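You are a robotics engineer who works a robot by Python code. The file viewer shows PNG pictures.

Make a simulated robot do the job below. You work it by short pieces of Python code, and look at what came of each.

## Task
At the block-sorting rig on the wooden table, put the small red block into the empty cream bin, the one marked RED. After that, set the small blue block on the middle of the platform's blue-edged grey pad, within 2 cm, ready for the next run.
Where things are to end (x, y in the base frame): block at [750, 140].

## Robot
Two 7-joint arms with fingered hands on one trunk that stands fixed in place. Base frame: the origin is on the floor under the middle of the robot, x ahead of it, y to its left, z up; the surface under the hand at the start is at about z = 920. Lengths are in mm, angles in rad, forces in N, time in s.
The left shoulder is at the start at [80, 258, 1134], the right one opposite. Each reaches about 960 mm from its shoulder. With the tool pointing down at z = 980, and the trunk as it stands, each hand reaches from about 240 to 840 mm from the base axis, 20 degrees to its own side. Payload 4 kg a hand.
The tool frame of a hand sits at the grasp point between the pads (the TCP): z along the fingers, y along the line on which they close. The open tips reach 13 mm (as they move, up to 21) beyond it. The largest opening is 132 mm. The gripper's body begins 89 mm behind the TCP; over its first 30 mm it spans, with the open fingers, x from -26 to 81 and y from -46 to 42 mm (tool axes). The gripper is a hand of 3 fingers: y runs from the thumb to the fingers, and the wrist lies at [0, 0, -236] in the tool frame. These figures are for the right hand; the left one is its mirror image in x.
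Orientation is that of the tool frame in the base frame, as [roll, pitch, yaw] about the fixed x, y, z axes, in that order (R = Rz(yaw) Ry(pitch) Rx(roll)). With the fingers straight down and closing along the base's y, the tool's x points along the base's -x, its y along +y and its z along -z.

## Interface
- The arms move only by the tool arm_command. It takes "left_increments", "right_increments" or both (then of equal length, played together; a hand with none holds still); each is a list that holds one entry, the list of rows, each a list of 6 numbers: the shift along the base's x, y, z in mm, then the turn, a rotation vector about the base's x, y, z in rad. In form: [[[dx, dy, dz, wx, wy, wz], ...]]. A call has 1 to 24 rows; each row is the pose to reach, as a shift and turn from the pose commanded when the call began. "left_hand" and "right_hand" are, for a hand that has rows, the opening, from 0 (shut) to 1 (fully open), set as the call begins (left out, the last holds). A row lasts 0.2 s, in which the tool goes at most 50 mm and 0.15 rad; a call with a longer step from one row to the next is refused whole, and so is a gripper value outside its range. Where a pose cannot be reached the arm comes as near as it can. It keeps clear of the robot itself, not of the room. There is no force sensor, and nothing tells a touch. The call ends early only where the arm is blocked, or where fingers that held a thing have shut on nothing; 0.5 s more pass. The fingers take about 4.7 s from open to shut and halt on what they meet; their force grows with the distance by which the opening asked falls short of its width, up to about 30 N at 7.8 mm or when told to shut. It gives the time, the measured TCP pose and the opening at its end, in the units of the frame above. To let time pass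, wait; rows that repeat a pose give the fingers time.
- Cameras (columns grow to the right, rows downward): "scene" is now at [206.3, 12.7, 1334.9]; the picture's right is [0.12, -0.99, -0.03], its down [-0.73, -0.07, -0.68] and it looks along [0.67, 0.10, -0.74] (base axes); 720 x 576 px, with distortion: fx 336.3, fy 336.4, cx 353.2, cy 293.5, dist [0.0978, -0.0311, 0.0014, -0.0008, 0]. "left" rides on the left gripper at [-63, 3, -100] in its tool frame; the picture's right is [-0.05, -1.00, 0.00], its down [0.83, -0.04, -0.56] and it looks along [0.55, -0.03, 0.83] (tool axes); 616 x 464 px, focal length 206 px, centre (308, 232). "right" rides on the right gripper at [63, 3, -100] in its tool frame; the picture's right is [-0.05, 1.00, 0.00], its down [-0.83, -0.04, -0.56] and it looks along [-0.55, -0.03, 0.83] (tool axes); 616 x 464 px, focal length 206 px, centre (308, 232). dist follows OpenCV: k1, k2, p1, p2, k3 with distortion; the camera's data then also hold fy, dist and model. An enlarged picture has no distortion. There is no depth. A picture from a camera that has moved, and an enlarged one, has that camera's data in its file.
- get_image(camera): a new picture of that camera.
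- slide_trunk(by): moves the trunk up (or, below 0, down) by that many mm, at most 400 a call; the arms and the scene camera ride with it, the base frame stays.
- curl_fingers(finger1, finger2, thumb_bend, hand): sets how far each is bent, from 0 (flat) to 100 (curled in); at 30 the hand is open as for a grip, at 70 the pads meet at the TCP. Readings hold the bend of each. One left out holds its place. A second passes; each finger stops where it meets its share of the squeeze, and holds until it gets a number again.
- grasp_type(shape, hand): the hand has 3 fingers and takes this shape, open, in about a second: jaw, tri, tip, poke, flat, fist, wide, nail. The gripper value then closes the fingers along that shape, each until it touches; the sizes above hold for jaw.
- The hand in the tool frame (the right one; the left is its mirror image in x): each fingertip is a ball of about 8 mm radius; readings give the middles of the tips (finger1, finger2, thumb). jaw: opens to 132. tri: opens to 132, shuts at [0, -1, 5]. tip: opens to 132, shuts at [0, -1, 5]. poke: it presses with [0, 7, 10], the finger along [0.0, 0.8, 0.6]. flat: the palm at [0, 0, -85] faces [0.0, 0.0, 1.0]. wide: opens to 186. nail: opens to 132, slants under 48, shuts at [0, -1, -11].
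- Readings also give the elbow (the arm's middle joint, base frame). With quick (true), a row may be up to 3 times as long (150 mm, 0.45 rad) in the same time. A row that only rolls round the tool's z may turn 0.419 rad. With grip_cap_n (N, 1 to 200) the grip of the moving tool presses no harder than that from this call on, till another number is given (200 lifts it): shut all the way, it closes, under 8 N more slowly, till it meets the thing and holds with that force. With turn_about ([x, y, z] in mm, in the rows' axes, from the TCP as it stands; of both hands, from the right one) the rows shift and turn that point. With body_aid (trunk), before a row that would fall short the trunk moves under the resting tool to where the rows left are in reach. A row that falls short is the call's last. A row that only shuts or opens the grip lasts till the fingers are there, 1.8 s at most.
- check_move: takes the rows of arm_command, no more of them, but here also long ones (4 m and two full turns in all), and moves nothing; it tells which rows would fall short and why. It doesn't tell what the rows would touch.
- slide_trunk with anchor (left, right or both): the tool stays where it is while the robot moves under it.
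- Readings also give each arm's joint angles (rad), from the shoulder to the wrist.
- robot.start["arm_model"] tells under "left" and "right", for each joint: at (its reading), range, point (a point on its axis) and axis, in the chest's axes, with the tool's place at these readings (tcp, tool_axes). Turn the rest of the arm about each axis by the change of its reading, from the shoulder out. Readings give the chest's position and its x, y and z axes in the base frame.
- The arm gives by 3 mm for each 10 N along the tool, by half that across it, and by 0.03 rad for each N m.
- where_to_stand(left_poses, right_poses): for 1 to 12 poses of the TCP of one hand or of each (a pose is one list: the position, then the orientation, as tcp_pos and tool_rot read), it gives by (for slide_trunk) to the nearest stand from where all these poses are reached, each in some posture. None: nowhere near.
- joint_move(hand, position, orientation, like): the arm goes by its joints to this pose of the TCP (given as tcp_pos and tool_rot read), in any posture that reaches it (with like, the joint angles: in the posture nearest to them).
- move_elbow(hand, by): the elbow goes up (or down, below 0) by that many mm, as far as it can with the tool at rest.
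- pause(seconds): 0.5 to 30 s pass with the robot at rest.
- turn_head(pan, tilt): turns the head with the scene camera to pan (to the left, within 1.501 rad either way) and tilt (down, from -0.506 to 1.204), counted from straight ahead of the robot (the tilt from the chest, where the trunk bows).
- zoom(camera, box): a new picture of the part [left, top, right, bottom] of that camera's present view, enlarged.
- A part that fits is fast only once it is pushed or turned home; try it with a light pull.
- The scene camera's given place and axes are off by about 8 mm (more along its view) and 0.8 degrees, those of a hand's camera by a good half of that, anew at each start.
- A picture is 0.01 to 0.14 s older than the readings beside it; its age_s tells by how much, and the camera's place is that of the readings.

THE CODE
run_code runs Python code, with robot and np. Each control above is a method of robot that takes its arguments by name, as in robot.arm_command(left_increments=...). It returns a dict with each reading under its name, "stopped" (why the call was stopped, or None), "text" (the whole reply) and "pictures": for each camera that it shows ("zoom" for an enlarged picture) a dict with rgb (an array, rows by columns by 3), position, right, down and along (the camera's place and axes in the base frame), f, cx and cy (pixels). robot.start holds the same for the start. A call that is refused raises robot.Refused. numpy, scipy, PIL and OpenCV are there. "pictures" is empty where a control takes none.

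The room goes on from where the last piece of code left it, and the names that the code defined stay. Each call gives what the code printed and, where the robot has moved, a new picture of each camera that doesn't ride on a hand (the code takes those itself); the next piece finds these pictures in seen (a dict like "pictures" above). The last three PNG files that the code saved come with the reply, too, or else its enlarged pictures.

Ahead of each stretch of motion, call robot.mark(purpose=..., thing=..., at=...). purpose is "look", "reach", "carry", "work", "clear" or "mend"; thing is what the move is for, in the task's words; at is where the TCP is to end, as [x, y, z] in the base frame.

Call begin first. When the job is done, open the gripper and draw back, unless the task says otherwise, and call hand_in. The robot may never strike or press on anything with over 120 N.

Request:
begin()

```text
The code runs in /workdir/runs/start0.
t: 0.0
left_tcp_pos: [416.7, 258.4, 1196.4]
left_tool_rot: [3.14, -0.001, -3.141]
left_grip_width: 131.8
left_shape: jaw
left_bend: [30.0, 30.0, 30.0]
left_fingertips: [[-11.5, 73.7, 5.2], [12.1, 73.8, 5.3], [0.4, -74.9, 4.1]]
left_joint angles: [0.145, 2.33, 0.522, 1.859, -0.728, 1.663, -1.004]
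left_elbow: [124.3, 495.9, 1374.8]
right_tcp_pos: [535.9, -178.1, 1226.4]
right_tool_rot: [3.139, -0.001, -3.141]
right_grip_width: 131.7
right_shape: jaw
right_bend: [30.0, 30.0, 30.0]
right_fingertips: [[12.0, 73.9, 5.6], [-11.9, 74.1, 5.2], [-0.4, -74.4, 3.6]]
right_joint angles: [2.375, 0.646, -1.574, 1.335, -1.168, 2.011, 2.351]
right_elbow: [320.8, -437.1, 1295.9]
trunk travel left (down, up): [-174.0, 288.0]
chest position: [45.0, -0.4, 1141.1]
chest axes: [[0.9767, -0.0001, -0.2144], [0.0, 1.0, -0.0004], [0.2144, 0.0003, 0.9767]]
head pan, tilt: [0.127, 0.614]
at 0 s; pictures: scene
```

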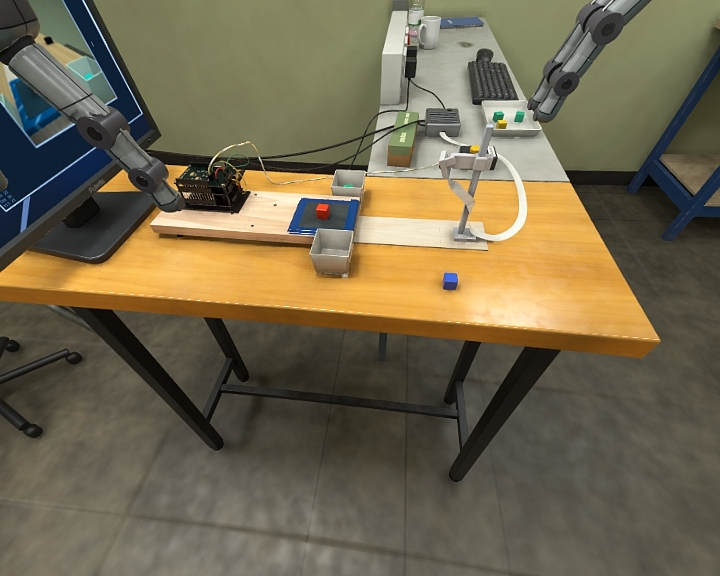

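```python
from PIL import Image
print(robot.start.keys())
print(robot.start['arm_model'])
p=robot.start['pictures']['scene']
print({k:v for k,v in p.items() if k!='rgb'})
z1=robot.zoom(camera='scene',box=[270,160,400,290])
z2=robot.zoom(camera='scene',box=[400,120,560,300])
z3=robot.zoom(camera='scene',box=[130,130,310,270])
for n,z in (('z1',z1),('z2',z2),('z3',z3)):
    pp=z['pictures']['zoom']
    print({k:v for k,v in pp.items() if k!='rgb'},pp['rgb'].shape)
    Image.fromarray(pp['rgb']).save(n+'.png')
```

```text
dict_keys(['stopped', 'text', 't', 'left_tcp_pos', 'left_tool_rot', 'left_grip_width', 'left_shape', 'left_bend', 'left_fingertips', 'left_joint angles', 'left_elbow', 'right_tcp_pos', 'right_tool_rot', 'right_grip_width', 'right_shape', 'right_bend', 'right_fingertips', 'right_joint angles', 'right_elbow', 'trunk travel left (down, up)', 'chest position', 'chest axes', 'head pan, tilt', 'pictures', 'arm_model'])
{'left': {'at': [0.14416, 2.33001, 0.5222, 1.85808, -0.7285, 1.66295, -1.00287], 'range': [[-1.15192, 2.96706], [-0.40143, 2.56563], [-2.56563, 2.56563], [0.03491, 2.51327], [-2.86234, 2.86234], [-2.00713, 2.00713], [-3.00197, 3.00197]], 'point': [[35.2, 184.2, 0.2], [35.2, 257.8, 0.3], [24.8, 331.7, 69.7], [26.0, 493.2, 246.9], [125.4, 448.3, 304.3], [293.7, 258.0, 365.8], [305.7, 258.0, 312.1]], 'axis': [[0.0001, -1.0, -0.0003], [0.989, 0.0, 0.1477], [0.1018, -0.7251, -0.6811], [0.5862, 0.5968, -0.5479], [-0.7997, 0.5349, -0.2729], [0.5241, 0.8435, 0.1176], [-0.2182, -0.0005, 0.9759]], 'slides': [False, False, False, False, False, False, False], 'tcp': [345.3, 258.1, 135.1], 'tool_axes': [[-0.9759, -0.001, -0.2182], [-0.0011, 1.0, 0.0003], [0.2182, 0.0005, -0.9759]]}, 'right': {'at': [2.37504, 0.64577, -1.57429, 1.33465, -1.1685, 2.01114, 2.35061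], 'range': [[-1.15192, 2.96706], [-0.40143, 2.56563], [-2.56563, 2.56563], [0.03491, 2.51327], [-2.86234, 2.86234], [-2.00713, 2.00713], [-3.00197, 3.00197]], 'point': [[35.2, -185.0, 0.1], [35.2, -258.6, 0.1], [91.5, -319.9, 58.9], [235.8, -437.8, 209.8], [313.4, -386.4, 290.6], [404.3, -179.2, 421.5], [416.3, -179.1, 367.8]], 'axis': [[0.0001, -1.0, -0.0003], [0.7232, 0.0003, -0.6907], [0.5517, -0.6019, 0.5774], [-0.7217, 0.0025, 0.6922], [0.5355, 0.6355, 0.5561], [-0.6861, 0.7114, -0.1523], [0.2171, 0.0005, -0.9761]], 'slides': [False, False, False, False, False, False, False], 'tcp': [455.7, -179.1, 190.8], 'tool_axes': [[-0.9761, 0.0005, -0.2171], [0.0004, 1.0, 0.0006], [0.2171, 0.0005, -0.9761]]}}
{'position': array([ 206.3,   12.7, 1334.9]), 'right': array([ 0.1238, -0.9919, -0.0268]), 'down': array([-0.7335, -0.0733, -0.6757]), 'along': array([ 0.6683,  0.1033, -0.7367]), 'f': 336.3, 'cx': 353.2, 'cy': 293.5, 'fy': 336.4, 'dist': array([ 0.0978, -0.0311,  0.0014, -0.0008,  0.    ]), 'model': 'radial', 'age_s': 0.021}
{'position': array([ 206.3,   12.7, 1334.9]), 'right': array([ 0.1238, -0.9919, -0.0268]), 'down': array([-0.7335, -0.0733, -0.6757]), 'along': array([ 0.6683,  0.1033, -0.7367]), 'f': 1517.0, 'cx': 441.0, 'cy': 594.3, 'age_s': 0.021} (579, 720, 3)
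{'position': array([ 206.3,   12.7, 1334.9]), 'right': array([ 0.1238, -0.9919, -0.0268]), 'down': array([-0.7335, -0.0733, -0.6757]), 'along': array([ 0.6683,  0.1033, -0.7367]), 'f': 1104.1, 'cx': -45.0, 'cy': 557.2, 'age_s': 0.021} (579, 720, 3)
{'position': array([ 206.3,   12.7, 1334.9]), 'right': array([ 0.1238, -0.9919, -0.0268]), 'down': array([-0.7335, -0.0733, -0.6757]), 'along': array([ 0.6683,  0.1033, -0.7367]), 'f': 1399.4, 'cx': 895.7, 'cy': 670.2, 'age_s': 0.021} (579, 720, 3)
at 0 s; pictures: z1.png, z2.png, z3.png
```

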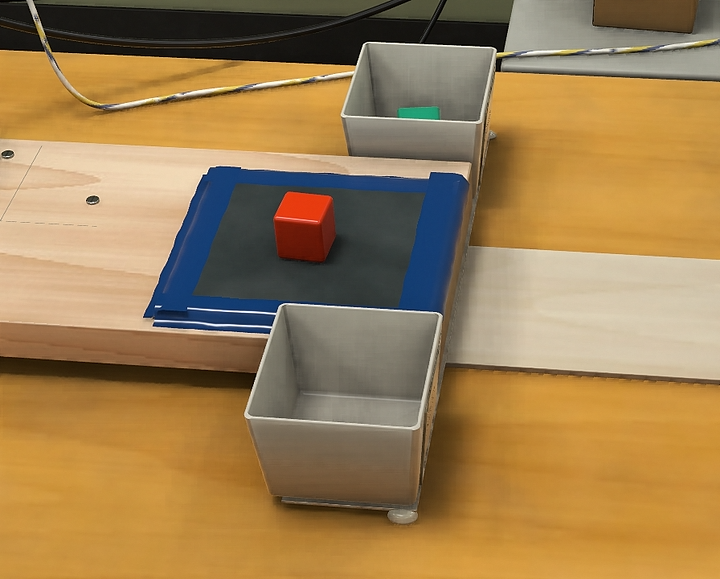

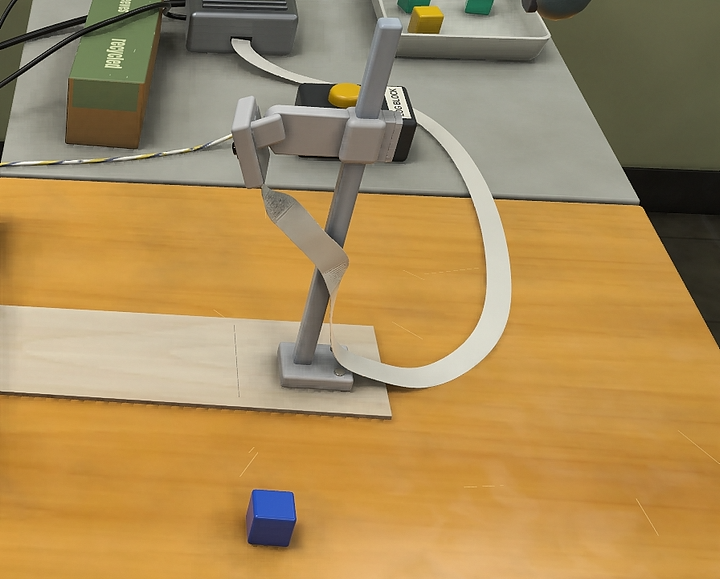

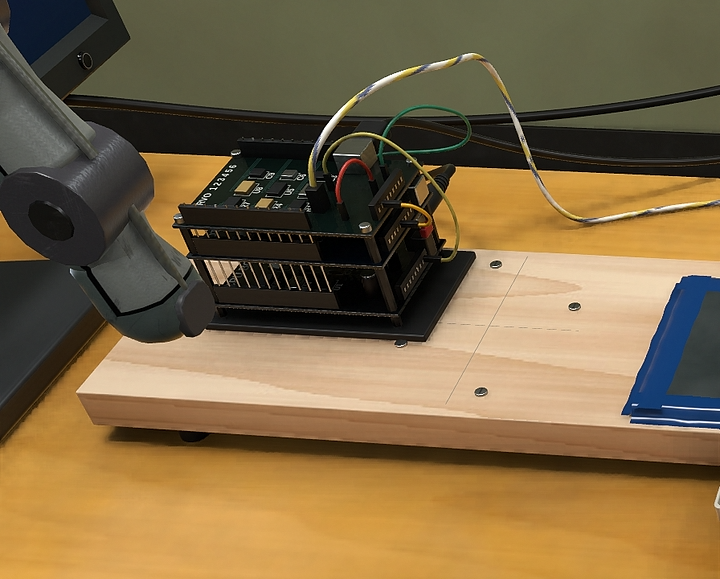

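```python
def pic(cam,name=None):
    r=robot.get_image(camera=cam); pp=r['pictures'][cam]
    if name: Image.fromarray(pp['rgb']).save(name+'.png')
    return pp
def zoom(cam,box,name=None):
    r=robot.zoom(camera=cam,box=box); pp=r['pictures']['zoom']
    if name: Image.fromarray(pp['rgb']).save(name+'.png')
    return pp
def info(pp): print({k:v for k,v in pp.items() if k!='rgb'},pp['rgb'].shape)
L0=pic('left','L0');R0=pic('right','R0')
info(L0);info(R0)
```

```text
{'position': array([ 478.6,  261.6, 1298.5]), 'right': array([ 5.450e-02, -9.985e-01,  3.000e-04]), 'down': array([-0.8296, -0.0451,  0.5565]), 'along': array([-0.5558, -0.0306, -0.8308]), 'f': 205.9, 'cx': 308.0, 'cy': 232.0, 'age_s': 0.042} (464, 616, 3)
{'position': array([ 474. , -175.2, 1327. ]), 'right': array([0.0537, 0.9985, 0.0014]), 'down': array([ 0.8307, -0.0455,  0.5548]), 'along': array([ 0.554 , -0.0287, -0.832 ]), 'f': 205.9, 'cx': 308.0, 'cy': 232.0, 'age_s': 0.05} (464, 616, 3)
at 0 s; pictures: L0.png, R0.png
```

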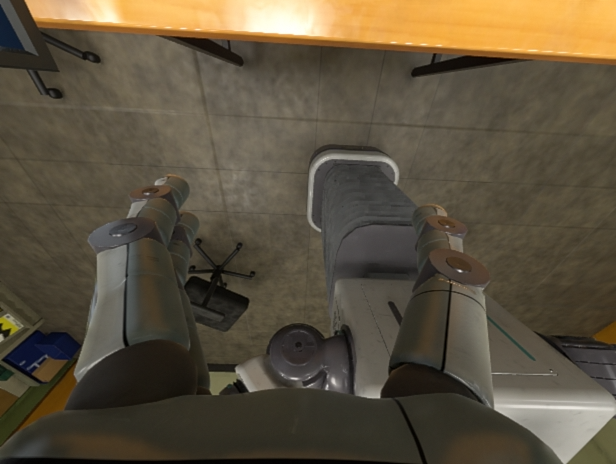

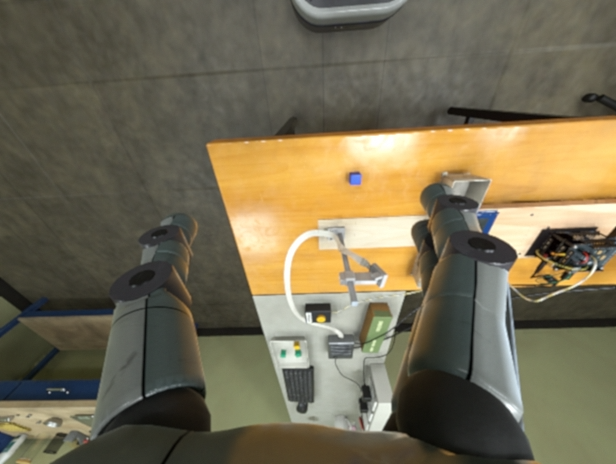

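```python
Z1=z1['pictures']['zoom'];Z2=z2['pictures']['zoom'];Z3=z3['pictures']['zoom']
Rz1=zoom('right',[420,150,520,230],'Rz1');info(Rz1)
Rz2=zoom('right',[305,140,405,260],'Rz2');info(Rz2)
Sb=zoom('scene',[410,240,500,312],'Sb');info(Sb)
import cv2
def ray(pp,u,v):
    if 'dist' in pp:
        K=np.array([[pp['f'],0,pp['cx']],[0,pp.get('fy',pp['f']),pp['cy']],[0,0,1]])
        x,y=cv2.undistortPoints(np.array([[[u,v]]],float),K,np.array(pp['dist']))[0,0]
    else:
        x=(u-pp['cx'])/pp['f'];y=(v-pp['cy'])/pp['f']
    d=np.array(pp['along'])+x*np.array(pp['right'])+y*np.array(pp['down'])
    return np.array(pp['position'],float),d/np.linalg.norm(d)
def onz(pp,u,v,z):
    o,d=ray(pp,u,v);return o+d*(z-o[2])/d[2]
def tri(*obs):
    A=np.zeros((3,3));b=np.zeros(3);rs=[]
    for pp,u,v in obs:
        o,d=ray(pp,u,v);M=np.eye(3)-np.outer(d,d);A+=M;b+=M@o;rs.append((o,M))
    x=np.linalg.solve(A,b)
    return x,[float(np.linalg.norm(M@(x-o))) for o,M in rs]
def proj(pp,P):
    q=np.array(P,float)-pp['position'];zz=q@pp['along']
    return np.array([pp['cx']+pp['f']*(q@pp['right'])/zz,pp['cy']+pp['f']*(q@pp['down'])/zz])
np.set_printoptions(precision=1,suppress=True)
for z in (920,940,950,960):
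    print(z,'pad',[onz(Z1,u,v,z) for u,v in ((235,184),(424,193),(398,309),(193,295))])
print('blue',onz(Z2,268,545,920))
```

```text
{'position': array([ 474. , -175.2, 1327. ]), 'right': array([0.0537, 0.9985, 0.0014]), 'down': array([ 0.8307, -0.0455,  0.5548]), 'along': array([ 0.554 , -0.0287, -0.832 ]), 'f': 1194.3, 'cx': -631.6, 'cy': 475.6, 'age_s': 0.05} (464, 616, 3)
{'position': array([ 474. , -175.2, 1327. ]), 'right': array([0.0537, 0.9985, 0.0014]), 'down': array([ 0.8307, -0.0455,  0.5548]), 'along': array([ 0.554 , -0.0287, -0.832 ]), 'f': 796.2, 'cx': 126.3, 'cy': 355.7, 'age_s': 0.05} (464, 616, 3)
{'position': array([ 206.3,   12.7, 1334.9]), 'right': array([ 0.1238, -0.9919, -0.0268]), 'down': array([-0.7335, -0.0733, -0.6757]), 'along': array([ 0.6683,  0.1033, -0.7367]), 'f': 2713.3, 'cx': -451.2, 'cy': 429.7, 'age_s': 0.021} (579, 720, 3)
920 pad [array([847.1, 207.1, 920. ]), array([846.9, 112.3, 920. ]), array([753.3, 111.6, 920. ]), array([755.4, 206.6, 920. ])]
940 pad [array([816.2, 197.7, 940. ]), array([816. , 107.5, 940. ]), array([726.9, 106.9, 940. ]), array([728.9, 197.2, 940. ])]
950 pad [array([800.7, 193. , 950. ]), array([800.5, 105.1, 950. ]), array([713.8, 104.5, 950. ]), array([715.7, 192.6, 950. ])]
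960 pad [array([785.3, 188.3, 960. ]), array([785.1, 102.7, 960. ]), array([700.6, 102.1, 960. ]), array([702.5, 187.9, 960. ])]
blue [606.9 -87.  920. ]
at 0 s; pictures: Rz1.png, Rz2.png, Sb.png
```

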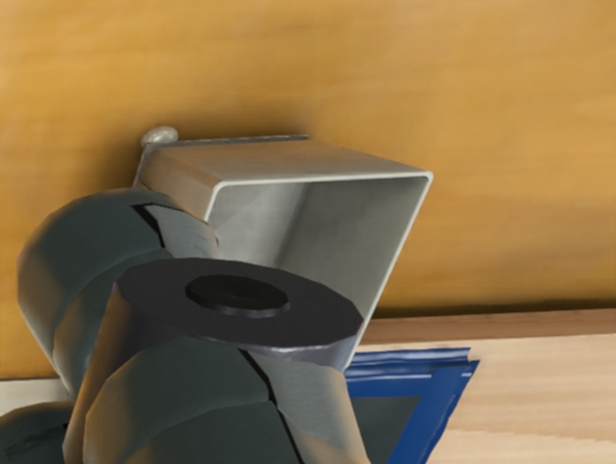

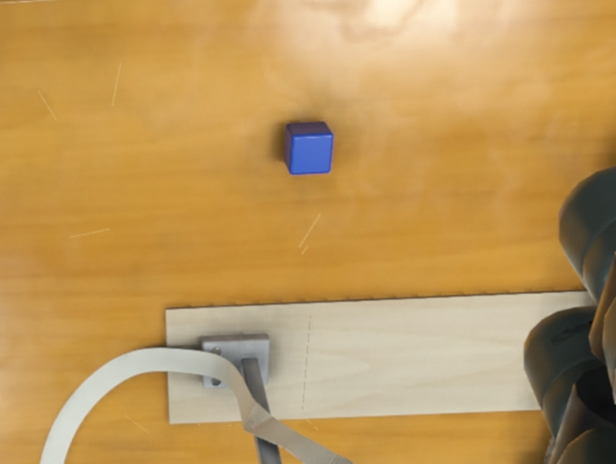

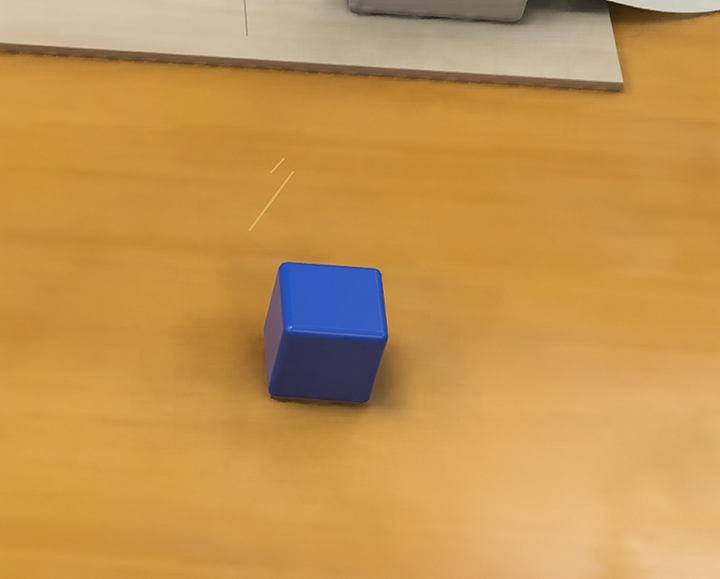

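```python
print('blue top',tri((Sb,335,298),(Rz2,311,155)))
print('plank corner',tri((Sb,622,83),(Rz2,166,309)))
print('scratch',tri((Sb,249,231),(Rz2,320,214)),tri((Sb,293,171),(Rz2,299,247)))
print('bin NL',tri((Z1,246,416),(Rz1,432,174)))
print('bin NR',tri((Z1,418,429),(Rz1,218,183)))
print('bin foot',tri((Z1,402,516),(Rz1,160,134)))
print('pad NL',tri((Z1,193,295),(Rz1,421,396)))
print('tape NL',tri((Z1,143,317),(Rz1,480,361)))
S0=robot.start['pictures']['scene']
print('table corner',tri((S0,660,341),(R0,207,144)))
print('post top',tri((Z2,390,22),(R0,354,304)))
Sr=zoom('scene',[293,188,353,236],'Sr');info(Sr)
Sbin=zoom('scene',[295,220,375,284],'Sbin');info(Sbin)
Rz3=zoom('right',[300,215,440,320],'Rz3');info(Rz3)
```

```text
blue top (array([617.5, -88.6, 938.4]), [1.0291673676486601, 1.0291673676485629])
plank corner (array([ 713.5, -163.2,  920.7]), [1.051692349585381, 1.0516923495852892])
scratch (array([659.3, -76.5, 917.1]), [0.8532759247658562, 0.8532759247659012]) (array([678.2, -87. , 918.6]), [1.0033605467652364, 1.0033605467651785])
bin NL (array([618.5, 146.2, 969.6]), [0.3234021059729164, 0.32340210597284325])
bin NR (array([618.5,  82.2, 968.5]), [0.4779603853533203, 0.47796038535321184])
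bin foot (array([618.5,  89.9, 922.7]), [1.046945610162974, 1.0469456101628394])
pad NL (array([707.1, 189.5, 956.6]), [0.015309451571145185, 0.015309451571129213])
tape NL (array([696.6, 209. , 951.8]), [0.036716732633778566, 0.036716732633839615])
table corner (array([ 541.1, -366.3,  914.9]), [1.1913039492348183, 1.1913039492350033])
post top (array([ 753.5, -116.5, 1119.9]), [0.9881133401158675, 0.9881133401158663])
{'position': array([ 206.3,   12.7, 1334.9]), 'right': array([ 0.1, -1. , -0. ]), 'down': array([-0.7, -0.1, -0.7]), 'along': array([ 0.7,  0.1, -0.7]), 'f': 4057.2, 'cx': 721.8, 'cy': 1265.5, 'age_s': 0.021} (579, 720, 3)
{'position': array([ 206.3,   12.7, 1334.9]), 'right': array([ 0.1, -1. , -0. ]), 'down': array([-0.7, -0.1, -0.7]), 'along': array([ 0.7,  0.1, -0.7]), 'f': 3033.0, 'cx': 523.3, 'cy': 661.9, 'age_s': 0.021} (579, 720, 3)
{'position': array([ 474. , -175.2, 1327. ]), 'right': array([0.1, 1. , 0. ]), 'down': array([ 0.8, -0. ,  0.6]), 'along': array([ 0.6, -0. , -0.8]), 'f': 906.0, 'cx': 35.2, 'cy': 75.8, 'age_s': 0.05} (464, 616, 3)
at 0 s; pictures: Sr.png, Sbin.png, Rz3.png
```

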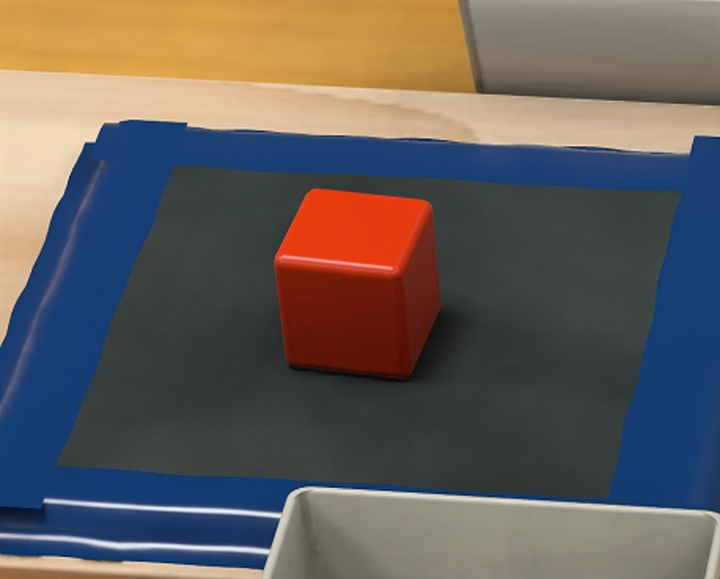

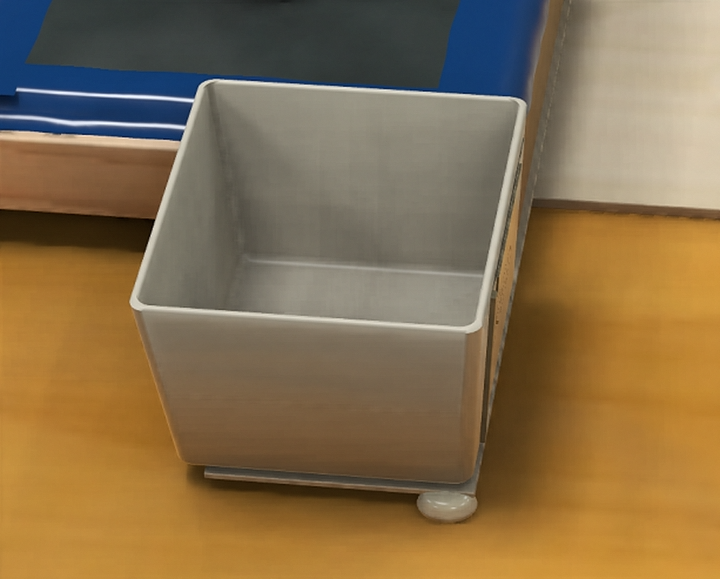

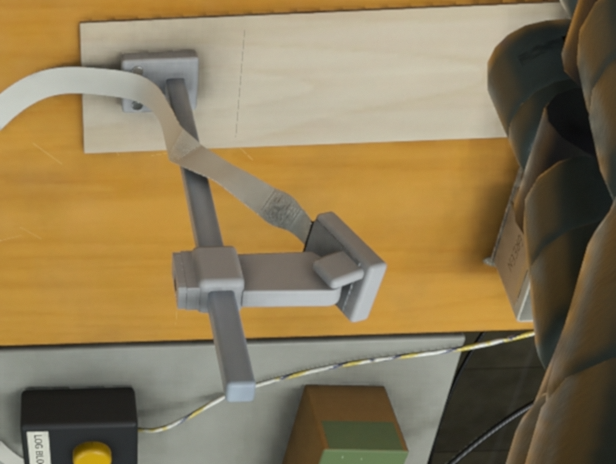

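```python
np.set_printoptions(precision=2,suppress=True)
zp=955
print('pad',[onz(Sr,u,v,zp) for u,v in ((174,166),(682,192),(609,497),(56,465))])
print('red bottom',onz(Sr,287,368,zp),onz(Sr,410,380,zp),onz(Sr,442,308,zp))
for h in (20,22,24,25):
    print(h,'red top',[onz(Sr,u,v,zp+h) for u,v in ((274,260),(401,272),(433,199),(309,187))])
zt=917
print('blue bottom',onz(Sb,268,399,zt),onz(Sb,370,404,zt))
for h in (20,22,24,25):
    print(h,'blue top',[onz(Sb,u,v,zt+h) for u,v in ((286,332),(389,338),(381,267),(281,261))])
print('bin rim',[onz(Sbin,u,v,969) for u,v in ((130,307),(480,332),(527,99),(203,79))])
print('bin bottom',[onz(Sbin,u,v,925) for u,v in ((180,463),(474,484),(247,259))])
print('far bin rim',[onz(Z1,u,v,969) for u,v in ((341,117),(484,123),(497,48),(364,42))])
print('cam head',tri((Z2,254,97),(Rz3,364,320)),tri((Z2,247,130),(Rz3,386,264)),tri((Z2,258,187),(Rz3,330,212)))
print('cam head2',tri((Z2,240,98),(Rz3,364,320)),tri((Z2,233,130),(Rz3,386,264)),tri((Z2,246,187),(Rz3,330,212)))
print('post base',tri((Z2,304,360),(Rz3,177,80)))
print('ribbon',tri((Z2,340,268),(Rz3,180,150)))
```

```text
pad [array([793.7 , 190.29, 955.  ]), array([792.97, 102.91, 955.  ]), array([708.57, 103.16, 955.  ]), array([709.07, 190.63, 955.  ])]
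red bottom [737.64 159.51 955.  ] [736.12 139.21 955.  ] [756.2  137.49 955.  ]
20 red top [array([737.89, 159.48, 975.  ]), array([736.31, 138.97, 975.  ]), array([756.83, 137.48, 975.  ]), array([758.58, 157.93, 975.  ])]
22 red top [array([734.93, 158.66, 977.  ]), array([733.37, 138.27, 977.  ]), array([753.77, 136.78, 977.  ]), array([755.51, 157.13, 977.  ])]
24 red top [array([731.98, 157.84, 979.  ]), array([730.42, 137.57, 979.  ]), array([750.71, 136.09, 979.  ]), array([752.45, 156.32, 979.  ])]
25 red top [array([730.5 , 157.44, 980.  ]), array([728.95, 137.22, 980.  ]), array([749.18, 135.74, 980.  ]), array([750.91, 155.92, 980.  ])]
blue bottom [609.02 -77.44 917.  ] [609.66 -98.34 917.  ]
20 blue top [array([609.01, -77.73, 937.  ]), array([609.3 , -98.25, 937.  ]), array([630.1 , -98.32, 937.  ]), array([629.93, -77.89, 937.  ])]
22 blue top [array([606.98, -77.28, 939.  ]), array([607.28, -97.7 , 939.  ]), array([627.97, -97.76, 939.  ]), array([627.8 , -77.44, 939.  ])]
24 blue top [array([604.96, -76.82, 941.  ]), array([605.25, -97.14, 941.  ]), array([625.84, -97.2 , 941.  ]), array([625.67, -76.98, 941.  ])]
25 blue top [array([603.95, -76.6 , 942.  ]), array([604.24, -96.86, 942.  ]), array([624.78, -96.92, 942.  ]), array([624.61, -76.76, 942.  ])]
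bin rim [array([619.14, 147.22, 969.  ]), array([618.29,  81.94, 969.  ]), array([687.87,  81.95, 969.  ]), array([688.62, 147.27, 969.  ])]
bin bottom [array([623.95, 143.74, 925.  ]), array([623.66,  85.5 , 925.  ]), array([686.13, 142.06, 925.  ])]
far bin rim [array([830.4 , 147.02, 969.  ]), array([830.33,  80.64, 969.  ]), array([899.84,  81.59, 969.  ]), array([901.01, 147.54, 969.  ])]
cam head (array([ 759.08,  -60.66, 1082.15]), [0.9658724645506631, 0.9658724645505999]) (array([ 730.74,  -56.  , 1079.36]), [1.4259787082271114, 1.4259787082271613]) (array([ 733.94,  -67.35, 1047.29]), [0.3892431907656403, 0.38924319076543884])
cam head2 (array([ 768.91,  -56.09, 1075.45]), [0.6204087037515146, 0.6204087037518545]) (array([ 739.01,  -51.5 , 1073.43]), [0.36188374447894034, 0.3618837444788538]) (array([ 741.06,  -63.64, 1041.6 ]), [1.3488851387609682, 1.3488851387611154])
post base (array([ 742.73, -114.2 ,  934.58]), [0.912378720285755, 0.9123787202858149])
ribbon (array([ 739.76, -120.58,  997.54]), [1.7065592762412067, 1.706559276241173])
at 0 s; pictures: none, as the robot has not moved
```

```python
Sm=zoom('scene',[0,0,200,300],'Sm');info(Sm)
Lm=zoom('left',[0,0,160,120],'Lm');info(Lm)
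o,d1=ray(S0,160,136);o,d2=ray(S0,0,271);n=np.cross(d1,d2)
o2,d=ray(L0,58,70);t=n@(o-o2)/(n@d);c=o2+t*d;print('monitor near bottom corner',c,'far',onz(S0,160,136,c[2]))
print('monitor base',onz(S0,100,263,920),onz(S0,160,195,920))
dn=[np.pi,0,np.pi]
poses=[[747,148,965]+dn,[653,114,975]+dn,[619,-88,930]+dn,[750,140,1050]+dn]
print(robot.where_to_stand(left_poses=poses)['text'])
print(robot.where_to_stand(right_poses=poses)['text'])
l0=np.array(robot.start['left_tcp_pos']);r0=np.array(robot.start['right_tcp_pos'])
wps=[[747,148,1050],[747,148,965],[747,148,1020],[653,114,1020],[653,114,965],[653,114,1020],[619,-88,1020],[619,-88,930],[619,-88,1020],[750,140,1020]]
r=robot.check_move(left_increments=[[list(np.array(w)-l0)+[0,0,0] for w in wps]]);print(r)
r=robot.check_move(right_increments=[[list(np.array(w)-r0)+[0,0,0] for w in wps]]);print(r['text'])
```

```text
{'position': array([ 206.3,   12.7, 1334.9]), 'right': array([ 0.12, -0.99, -0.03]), 'down': array([-0.73, -0.07, -0.68]), 'along': array([ 0.67,  0.1 , -0.74]), 'f': 686.4, 'cx': 714.1, 'cy': 565.7, 'age_s': 0.021} (579, 720, 3)
{'position': array([ 478.6,  261.6, 1298.5]), 'right': array([ 0.05, -1.  ,  0.  ]), 'down': array([-0.83, -0.05,  0.56]), 'along': array([-0.56, -0.03, -0.83]), 'f': 792.7, 'cx': 1185.8, 'cy': 893.2, 'age_s': 0.042} (464, 616, 3)
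monitor near bottom corner [ 485.52  535.43 1013.02] far [ 923.37  539.27 1013.02]
monitor base [611.79 532.58 920.  ] [838.6  541.26 920.  ]
by: -100.0
by: None
{'stopped': None, 'text': 'left hand would fall short: row 1, 2, 3, 4, 5, 6, 7, 8, 9, 10 (row 1: joint 2 at its end (1 is at the shoulder); short by 120.0 mm and 0.0 rad; another posture of the arm reaches the last pose; with body_aid the robot looks for a place from which the rows are in reach)\nleft fingertips at the last pose, as now bent (base frame): [[760.0, 214.0, 1017.0], [736.0, 214.0, 1017.0], [749.0, 65.0, 1018.0]]', 'left hand would fall short': 'row 1, 2, 3, 4, 5, 6, 7, 8, 9, 10 (row 1: joint 2 at its end (1 is at the shoulder); short by 120.0 mm and 0.0 rad; another posture of the arm reaches the last pose; with body_aid the robot looks for a place from which the rows are in reach)', 'left fingertips at the last pose, as now bent (base frame)': [[760.0, 214.0, 1017.0], [736.0, 214.0, 1017.0], [749.0, 65.0, 1018.0]], 'pictures': {}}
right hand would fall short: row 1, 2, 3, 4, 10 (row 1: joint 4 at its end (1 is at the shoulder); short by 116.0 mm and 0.0 rad; no clear posture reaches the last pose from here; it does with the tool turned by [0.367, -0.367, 0.0] rad about the base axes; with body_aid the robot looks for a place from which the rows are in reach)
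right fingertips at the last pose, as now bent (base frame): [[737.0, 213.0, 1017.0], [761.0, 213.0, 1017.0], [749.0, 64.0, 1018.0]]
at 0 s; pictures: scene, Sm.png, Lm.png
```

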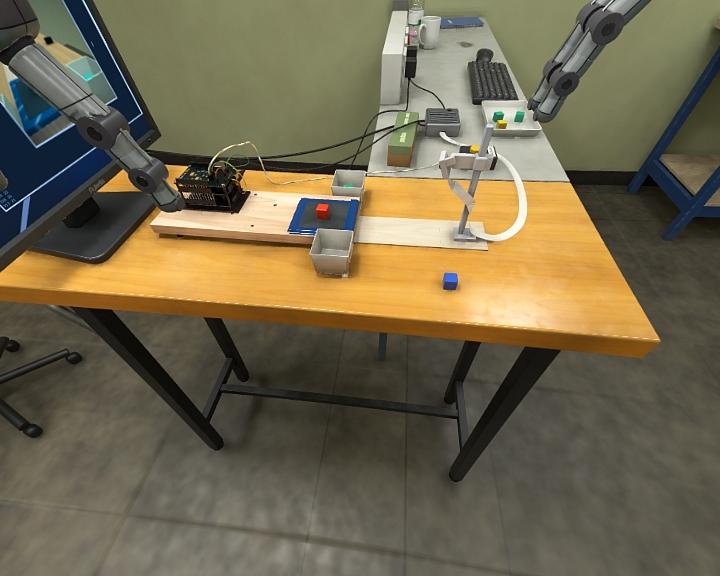

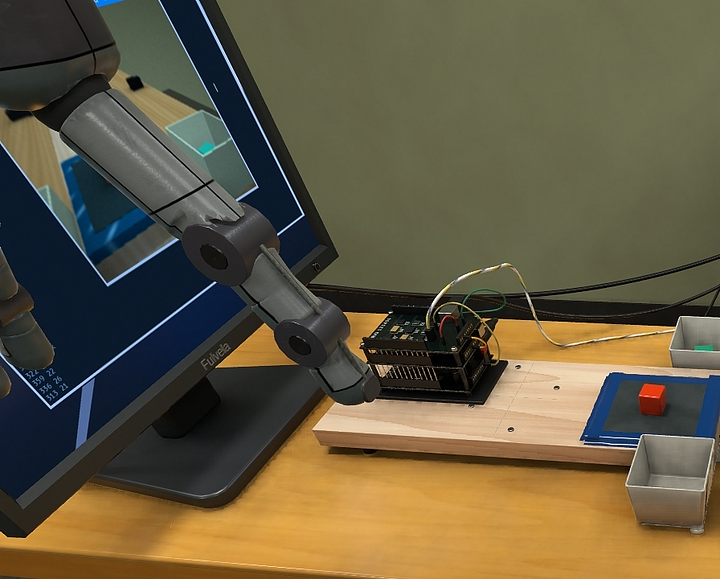

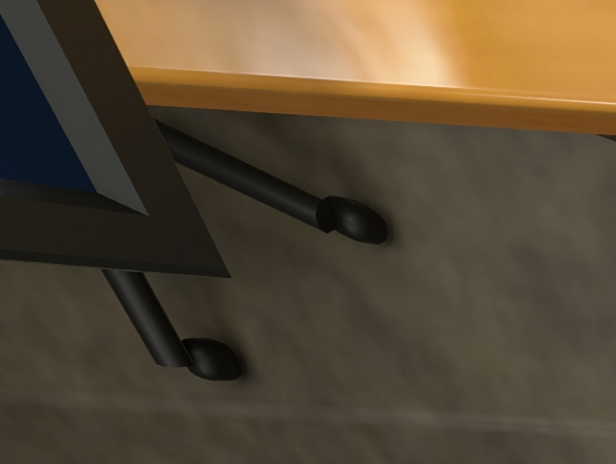

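```python
from scipy.spatial.transform import Rotation as Rot
from scipy.optimize import least_squares
AM=robot.start['arm_model']
cp=np.array(robot.start['chest position']);CA=np.array(robot.start['chest axes']).T
def fk(side,q,cp=cp,CA=CA):
    m=AM[side];R=np.eye(3);t=np.zeros(3);pts=[]
    for i in range(7):
        p=np.array(m['point'][i]);a=np.array(m['axis'][i]);a=a/np.linalg.norm(a)
        pts.append(cp+CA@(R@p+t))
        Ri=Rot.from_rotvec(a*(q[i]-m['at'][i])).as_matrix()
        t=t+R@(p-Ri@p);R=R@Ri
    T=cp+CA@(R@np.array(m['tcp'])+t);TR=CA@R@np.array(m['tool_axes']).T
    return T,TR,np.array(pts)
ql0=np.array(robot.start['left_joint angles'])
print(fk('left',ql0))
def ik(side,P,Rm,q0,w=0.3):
    rg=np.array(AM[side]['range'])
    def f(q):
        T,TR,_=fk(side,q)
        return np.r_[T-P,300*Rot.from_matrix(TR@Rm.T).as_rotvec(),w*(q-q0)]
    s=least_squares(f,np.clip(q0,rg[:,0]+.02,rg[:,1]-.02),bounds=(rg[:,0]+.01,rg[:,1]-.01))
    return s.x,np.linalg.norm(s.fun[:6])
Rd=Rot.from_euler('xyz',dn).as_matrix()
rng=np.random.default_rng(0);rg=np.array(AM['left']['range'])
P=np.array([735,146,1060.]);sol=[]
for i in range(60):
    q,e=ik('left',P,Rot.from_euler('z',-0.08).as_matrix()@Rd,rng.uniform(rg[:,0],rg[:,1]))
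    if e<1: sol.append(q)
sol.sort(key=lambda q:np.linalg.norm(q-ql0))
for q in sol[:25]:
    path=np.array([fk('left',ql0+(q-ql0)*s)[0] for s in np.linspace(0,1,21)])
    print(q,'elbow',fk('left',q)[2][3].round(),'ymax',path[:,1].max().round(),'zmin',path[:,2].min().round(),'len',np.linalg.norm(np.diff(path,axis=0),axis=1).sum().round())
```

```text
(array([ 410.86,  257.56, 1198.92]), array([[-1.,  0.,  0.],
       [ 0.,  1.,  0.],
       [-0.,  0., -1.]]), array([[  79.42,  183.8 , 1133.67],
       [  79.44,  257.4 , 1133.74],
       [  84.11,  331.32, 1203.73],
       [ 123.13,  492.88, 1376.51],
       [ 232.49,  447.92, 1411.27],
       [ 409.96,  257.53, 1435.31],
       [ 410.16,  257.51, 1380.29]]))
[ 1.8   0.17 -0.81  0.62 -2.22  2.   -1.34] elbow [ 418.  292. 1160.] ymax 552.0 zmin 999.0 len 916.0
[ 1.8   0.17 -0.81  0.62 -2.22  2.   -1.34] elbow [ 418.  292. 1160.] ymax 552.0 zmin 999.0 len 916.0
[ 1.8   0.17 -0.81  0.62 -2.22  2.   -1.34] elbow [ 418.  292. 1160.] ymax 552.0 zmin 999.0 len 916.0
[ 1.86  0.2  -1.03  0.6  -2.    1.94 -1.31] elbow [ 415.  299. 1175.] ymax 540.0 zmin 997.0 len 889.0
[ 1.89  0.21 -1.14  0.6  -1.9   1.91 -1.3 ] elbow [ 414.  301. 1183.] ymax 534.0 zmin 995.0 len 877.0
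[ 1.97  0.23 -1.41  0.59 -1.64  1.84 -1.29] elbow [ 410.  305. 1201.] ymax 517.0 zmin 990.0 len 850.0
[ 2.01  0.23 -1.54  0.59 -1.51  1.8  -1.29] elbow [ 408.  306. 1210.] ymax 509.0 zmin 987.0 len 838.0
[ 2.04  0.24 -1.63  0.59 -1.44  1.78 -1.29] elbow [ 407.  306. 1216.] ymax 505.0 zmin 985.0 len 831.0
[ 2.08  0.23 -1.77  0.59 -1.31  1.74 -1.3 ] elbow [ 404.  306. 1226.] ymax 497.0 zmin 981.0 len 822.0
[ 2.1   0.23 -1.82  0.6  -1.25  1.72 -1.3 ] elbow [ 403.  305. 1230.] ymax 494.0 zmin 980.0 len 819.0
[ 2.12  0.23 -1.91  0.6  -1.17  1.7  -1.31] elbow [ 401.  304. 1236.] ymax 489.0 zmin 977.0 len 814.0
[ 2.31  0.13 -2.56  0.68 -0.56  1.54 -1.41] elbow [ 385.  284. 1283.] ymax 452.0 zmin 952.0 len 807.0
[ 1.79  0.22 -1.07  1.01  1.29 -2.    2.22] elbow [ 417.  305. 1150.] ymax 716.0 zmin 1034.0 len 1572.0
[ 1.79  0.22 -1.07  1.01  1.29 -2.    2.22] elbow [ 417.  305. 1150.] ymax 716.0 zmin 1034.0 len 1572.0
[ 1.94  0.28 -1.37  1.02  1.57 -1.86  2.25] elbow [ 409.  322. 1192.] ymax 681.0 zmin 1035.0 len 1500.0
[ 2.    0.29 -1.49  1.02  1.68 -1.8   2.25] elbow [ 405.  324. 1208.] ymax 671.0 zmin 1035.0 len 1476.0
[ 2.09  0.28 -1.66  1.02  1.83 -1.72  2.23] elbow [ 399.  322. 1232.] ymax 655.0 zmin 1032.0 len 1445.0
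[ 2.14  0.27 -1.77  1.01  1.92 -1.68  2.21] elbow [ 395.  319. 1247.] ymax 645.0 zmin 1028.0 len 1428.0
[ 2.29  0.2  -2.07  0.98  2.19 -1.56  2.14] elbow [ 383.  298. 1284.] ymax 617.0 zmin 1007.0 len 1396.0
[ 2.29  0.2  -2.08  0.98  2.2  -1.55  2.13] elbow [ 383.  297. 1285.] ymax 617.0 zmin 1006.0 len 1395.0
[ 2.41  0.04 -2.46  0.91  2.58 -1.45  1.99] elbow [ 368.  252. 1315.] ymax 590.0 zmin 950.0 len 1403.0
at 0 s; pictures: none, as the robot has not moved
```

```python
def eul(Rm): return list(map(float,Rot.from_matrix(Rm).as_euler('xyz')))
def RT(wx=0,wy=0,wz=0): return Rot.from_euler('z',wz).as_matrix()@Rot.from_rotvec([wx,wy,0]).as_matrix()@Rd
for wx,wy in ((0,0),(0,-.1),(0,-.2),(0,-.3),(0,-.4),(0,-.5),(.1,-.1),(.1,-.2),(.15,-.15),(.2,-.2),(.1,-.3)):
    e=eul(RT(wx,wy))
    print(wx,wy,[robot.where_to_stand(right_poses=[p+e])['text'] for p in ([750,145,968],[750,145,1020],[653,114,1020],[619,-88,932])])
for p in poses: print(p,robot.where_to_stand(left_poses=[p])['text'])
```

```text
0 0 ['by: None', 'by: None', 'by: -100.0', 'by: 0.0']
0 -0.1 ['by: None', 'by: None', 'by: -100.0', 'by: 0.0']
0 -0.2 ['by: None', 'by: None', 'by: 0.0', 'by: 0.0']
0 -0.3 ['by: None', 'by: None', 'by: 0.0', 'by: 0.0']
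0 -0.4 ['by: -100.0', 'by: None', 'by: 0.0', 'by: 0.0']
0 -0.5 ['by: -100.0', 'by: -100.0', 'by: 0.0', 'by: 0.0']
0.1 -0.1 ['by: None', 'by: None', 'by: -100.0', 'by: 0.0']
0.1 -0.2 ['by: None', 'by: None', 'by: -100.0', 'by: 0.0']
0.15 -0.15 ['by: None', 'by: None', 'by: -100.0', 'by: 0.0']
0.2 -0.2 ['by: None', 'by: None', 'by: -100.0', 'by: 0.0']
0.1 -0.3 ['by: None', 'by: None', 'by: 0.0', 'by: 0.0']
[747, 148, 965, 3.141592653589793, 0, 3.141592653589793] by: -100.0
[653, 114, 975, 3.141592653589793, 0, 3.141592653589793] by: -100.0
[619, -88, 930, 3.141592653589793, 0, 3.141592653589793] by: -100.0
[750, 140, 1050, 3.141592653589793, 0, 3.141592653589793] by: -100.0
at 0 s; pictures: scene
```

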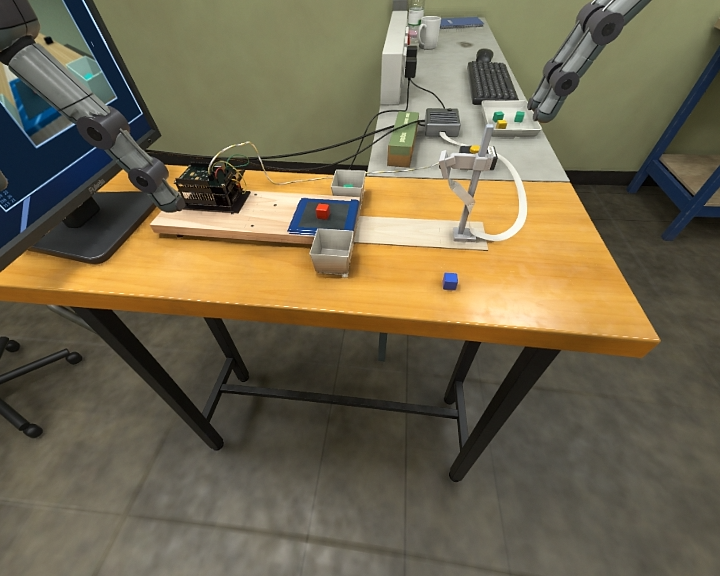

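```python
def segd(p,a,b):
    t=np.clip((p-a)@(b-a)/((b-a)@(b-a)),0,1);return np.linalg.norm(p-a-t*(b-a))
def boxd(p,lo,hi): return np.linalg.norm(np.maximum(0,np.maximum(np.array(lo)-p,p-np.array(hi))))
MON=([478,525,920],[930,620,1400])
def evalpath(q0,q1,n=21):
    F=[fk('left',q0+(q1-q0)*s) for s in np.linspace(0,1,n)]
    path=np.array([f[0] for f in F])
    dev=max(segd(p,path[0],path[-1]) for p in path)
    sink=min(path[0,2],path[-1,2])-path[:,2].min()
    cl=1e9
    for T,TR,pts in F:
        for s in np.linspace(0,1,6):
            cl=min(cl,boxd(pts[3]+(pts[5]-pts[3])*s,*MON)-55,boxd(pts[5]+(T-pts[5])*s,*MON)-(50+40*s))
    tilt=max(np.arccos(-f[1][2,2]) for f in F)
    return dev,sink,cl,np.linalg.norm(np.diff(path,axis=0),axis=1).sum(),tilt,path
res=[]
for P in ([450,250,1190],[500,230,1170],[550,220,1160],[600,200,1140],[650,180,1120],[700,160,1100],[500,250,1100],[550,250,1100],[600,250,1100],[450,300,1100],[550,300,1100],[650,250,1080],[450,250,1050]):
  for q3 in (-0.8,-1.3,-1.8,-2.3):
    q,e=ik('left',np.array(P,float),Rd,np.array([2.1,0.6,q3,1.2,-1.3,1.8,-1.2]))
    if e<1:
        r=evalpath(ql0,q);print(P,q,'elb',fk('left',q)[2][3].round(),'dev %.0f sink %.0f clear %.0f len %.0f tilt %.2f'%r[:5])
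```

```text
[450, 250, 1190] [ 2.41  0.98 -1.6   1.72 -1.12  2.   -0.74] elb [ 254.  522. 1260.] dev 154 sink 32 clear 26 len 362 tilt 0.52
[450, 250, 1190] [ 2.41  0.98 -1.6   1.72 -1.12  2.   -0.74] elb [ 254.  522. 1260.] dev 154 sink 32 clear 26 len 362 tilt 0.52
[450, 250, 1190] [ 2.43  0.98 -1.62  1.72 -1.12  1.99 -0.74] elb [ 252.  522. 1262.] dev 154 sink 32 clear 26 len 362 tilt 0.52
[450, 250, 1190] [ 2.66  0.97 -1.91  1.73 -1.02  1.89 -0.8 ] elb [ 226.  520. 1295.] dev 151 sink 30 clear 21 len 359 tilt 0.59
[500, 230, 1170] [ 2.24  0.87 -1.48  1.6  -1.24  2.   -0.76] elb [ 296.  497. 1243.] dev 166 sink 32 clear -4 len 420 tilt 0.52
[500, 230, 1170] [ 2.24  0.87 -1.48  1.6  -1.24  2.   -0.76] elb [ 296.  497. 1243.] dev 166 sink 32 clear -4 len 420 tilt 0.52
[500, 230, 1170] [ 2.37  0.88 -1.65  1.6  -1.17  1.92 -0.79] elb [ 281.  499. 1266.] dev 162 sink 30 clear -6 len 414 tilt 0.56
[500, 230, 1170] [ 2.59  0.86 -1.94  1.61 -1.05  1.81 -0.85] elb [ 257.  495. 1302.] dev 156 sink 27 clear -7 len 407 tilt 0.64
[550, 220, 1160] [ 2.16  0.77 -1.43  1.44 -1.34  2.   -0.83] elb [ 324.  471. 1236.] dev 185 sink 38 clear -38 len 487 tilt 0.54
[550, 220, 1160] [ 2.16  0.77 -1.43  1.44 -1.34  2.   -0.83] elb [ 324.  471. 1236.] dev 185 sink 38 clear -38 len 487 tilt 0.54
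[550, 220, 1160] [ 2.33  0.78 -1.68  1.44 -1.21  1.89 -0.87] elb [ 306.  473. 1268.] dev 178 sink 35 clear -38 len 474 tilt 0.60
[550, 220, 1160] [ 2.52  0.75 -1.96  1.46 -1.07  1.78 -0.92] elb [ 285.  469. 1305.] dev 169 sink 33 clear -39 len 464 tilt 0.68
[600, 200, 1140] [ 2.06  0.64 -1.36  1.27 -1.46  2.   -0.9 ] elb [ 357.  436. 1219.] dev 210 sink 43 clear -55 len 569 tilt 0.56
[600, 200, 1140] [ 2.11  0.65 -1.44  1.27 -1.41  1.96 -0.91] elb [ 351.  439. 1231.] dev 206 sink 41 clear -56 len 562 tilt 0.58
[600, 200, 1140] [ 2.28  0.66 -1.71  1.28 -1.24  1.84 -0.93] elb [ 335.  440. 1267.] dev 196 sink 39 clear -55 len 544 tilt 0.66
[600, 200, 1140] [ 2.44  0.63 -1.97  1.29 -1.08  1.73 -0.98] elb [ 318.  434. 1302.] dev 185 sink 37 clear -55 len 533 tilt 0.74
[650, 180, 1120] [ 1.98  0.5  -1.27  1.06 -1.61  2.   -0.99] elb [ 384.  394. 1203.] dev 241 sink 50 clear -66 len 667 tilt 0.58
[650, 180, 1120] [ 2.09  0.52 -1.48  1.06 -1.45  1.91 -1.  ] elb [ 375.  399. 1229.] dev 231 sink 49 clear -66 len 648 tilt 0.64
[650, 180, 1120] [ 2.22  0.52 -1.73  1.07 -1.26  1.8  -1.02] elb [ 362.  399. 1261.] dev 218 sink 48 clear -62 len 628 tilt 0.72
[650, 180, 1120] [ 2.35  0.5  -1.98  1.08 -1.08  1.7  -1.06] elb [ 349.  393. 1292.] dev 206 sink 48 clear -65 len 615 tilt 0.80
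[700, 160, 1100] [ 1.97  0.34 -1.28  0.79 -1.7   1.95 -1.12] elb [ 402.  343. 1203.] dev 276 sink 63 clear -82 len 775 tilt 0.65
[700, 160, 1100] [ 2.06  0.36 -1.51  0.79 -1.49  1.86 -1.12] elb [ 395.  346. 1226.] dev 263 sink 65 clear -75 len 753 tilt 0.72
[700, 160, 1100] [ 2.16  0.35 -1.76  0.8  -1.28  1.78 -1.13] elb [ 387.  346. 1250.] dev 248 sink 67 clear -74 len 733 tilt 0.79
[700, 160, 1100] [ 2.26  0.33 -2.    0.81 -1.07  1.7  -1.16] elb [ 379.  342. 1274.] dev 235 sink 71 clear -74 len 720 tilt 0.87
[500, 250, 1100] [ 1.94  0.96 -1.25  1.73 -1.4   2.   -0.75] elb [ 294.  519. 1177.] dev 169 sink 10 clear 12 len 412 tilt 0.39
[500, 250, 1100] [ 2.06  0.98 -1.4   1.73 -1.34  1.93 -0.77] elb [ 285.  522. 1197.] dev 167 sink 8 clear 10 len 408 tilt 0.42
[500, 250, 1100] [ 2.29  0.99 -1.69  1.73 -1.24  1.82 -0.8 ] elb [ 267.  524. 1233.] dev 163 sink 7 clear 7 len 400 tilt 0.49
[500, 250, 1100] [ 2.52  0.96 -1.98  1.74 -1.14  1.71 -0.85] elb [ 249.  520. 1270.] dev 158 sink 6 clear 6 len 397 tilt 0.57
[550, 250, 1100] [ 1.93  0.87 -1.26  1.55 -1.47  2.   -0.85] elb [ 317.  497. 1180.] dev 188 sink 17 clear -23 len 472 tilt 0.42
[550, 250, 1100] [ 2.05  0.89 -1.43  1.55 -1.4   1.93 -0.87] elb [ 308.  501. 1202.] dev 184 sink 16 clear -25 len 465 tilt 0.46
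[550, 250, 1100] [ 2.26  0.89 -1.71  1.56 -1.27  1.81 -0.89] elb [ 292.  502. 1239.] dev 178 sink 14 clear -28 len 453 tilt 0.53
[550, 250, 1100] [ 2.47  0.86 -2.    1.56 -1.14  1.69 -0.94] elb [ 275.  497. 1277.] dev 169 sink 13 clear -28 len 447 tilt 0.62
[600, 250, 1100] [ 1.93  0.76 -1.26  1.35 -1.55  2.   -0.96] elb [ 341.  471. 1182.] dev 210 sink 27 clear -54 len 541 tilt 0.46
[600, 250, 1100] [ 2.06  0.79 -1.45  1.35 -1.44  1.91 -0.97] elb [ 331.  475. 1208.] dev 204 sink 25 clear -55 len 529 tilt 0.51
[600, 250, 1100] [ 2.24  0.79 -1.73  1.36 -1.29  1.8  -0.99] elb [ 317.  476. 1244.] dev 195 sink 25 clear -55 len 515 tilt 0.59
[600, 250, 1100] [ 2.42  0.76 -2.01  1.37 -1.14  1.69 -1.03] elb [ 302.  470. 1281.] dev 184 sink 26 clear -55 len 508 tilt 0.67
[450, 300, 1100] [ 1.99  1.17 -1.29  1.88 -1.33  2.   -0.8 ] elb [ 233.  559. 1176.] dev 141 sink 4 clear 45 len 343 tilt 0.31
[450, 300, 1100] [ 2.06  1.18 -1.37  1.88 -1.31  1.97 -0.81] elb [ 229.  560. 1183.] dev 141 sink 4 clear 44 len 344 tilt 0.33
[450, 300, 1100] [ 2.32  1.19 -1.66  1.89 -1.25  1.89 -0.83] elb [ 214.  561. 1210.] dev 143 sink 5 clear 40 len 345 tilt 0.39
[450, 300, 1100] [ 2.58  1.17 -1.97  1.89 -1.18  1.81 -0.87] elb [ 199.  559. 1238.] dev 143 sink 5 clear 36 len 347 tilt 0.46
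[550, 300, 1100] [ 1.96  0.97 -1.29  1.54 -1.48  2.   -0.96] elb [ 292.  520. 1180.] dev 181 sink 16 clear -28 len 452 tilt 0.39
[550, 300, 1100] [ 2.05  0.98 -1.42  1.54 -1.42  1.95 -0.97] elb [ 285.  523. 1195.] dev 179 sink 16 clear -30 len 449 tilt 0.42
[550, 300, 1100] [ 2.27  0.99 -1.72  1.55 -1.31  1.84 -0.99] elb [ 270.  524. 1230.] dev 175 sink 17 clear -31 len 441 tilt 0.49
[550, 300, 1100] [ 2.49  0.96 -2.02  1.55 -1.18  1.73 -1.03] elb [ 255.  519. 1266.] dev 168 sink 18 clear -34 len 439 tilt 0.57
[650, 250, 1080] [ 1.89  0.66 -1.23  1.16 -1.66  1.97 -1.08] elb [ 363.  442. 1173.] dev 234 sink 32 clear -69 len 620 tilt 0.49
[650, 250, 1080] [ 2.03  0.69 -1.49  1.16 -1.49  1.87 -1.08] elb [ 353.  448. 1206.] dev 223 sink 32 clear -65 len 601 tilt 0.56
[650, 250, 1080] [ 2.19  0.68 -1.76  1.16 -1.31  1.76 -1.1 ] elb [ 342.  448. 1239.] dev 212 sink 34 clear -66 len 586 tilt 0.64
[650, 250, 1080] [ 2.34  0.65 -2.02  1.17 -1.14  1.65 -1.13] elb [ 331.  441. 1273.] dev 200 sink 37 clear -58 len 579 tilt 0.72
[450, 250, 1050] [ 1.75  1.07 -1.13  1.96 -1.42  1.96 -0.66] elb [ 267.  542. 1141.] dev 150 sink 0 clear 53 len 374 tilt 0.29
[450, 250, 1050] [ 2.    1.11 -1.42  1.96 -1.34  1.85 -0.68] elb [ 253.  548. 1176.] dev 150 sink 0 clear 49 len 373 tilt 0.34
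[450, 250, 1050] [ 2.25  1.12 -1.71  1.97 -1.27  1.75 -0.71] elb [ 239.  549. 1209.] dev 149 sink 0 clear 45 len 371 tilt 0.41
[450, 250, 1050] [ 2.5   1.09 -2.    1.97 -1.2   1.66 -0.75] elb [ 225.  546. 1243.] dev 147 sink 0 clear 41 len 373 tilt 0.49
at 0 s; pictures: none, as the robot has not moved
```

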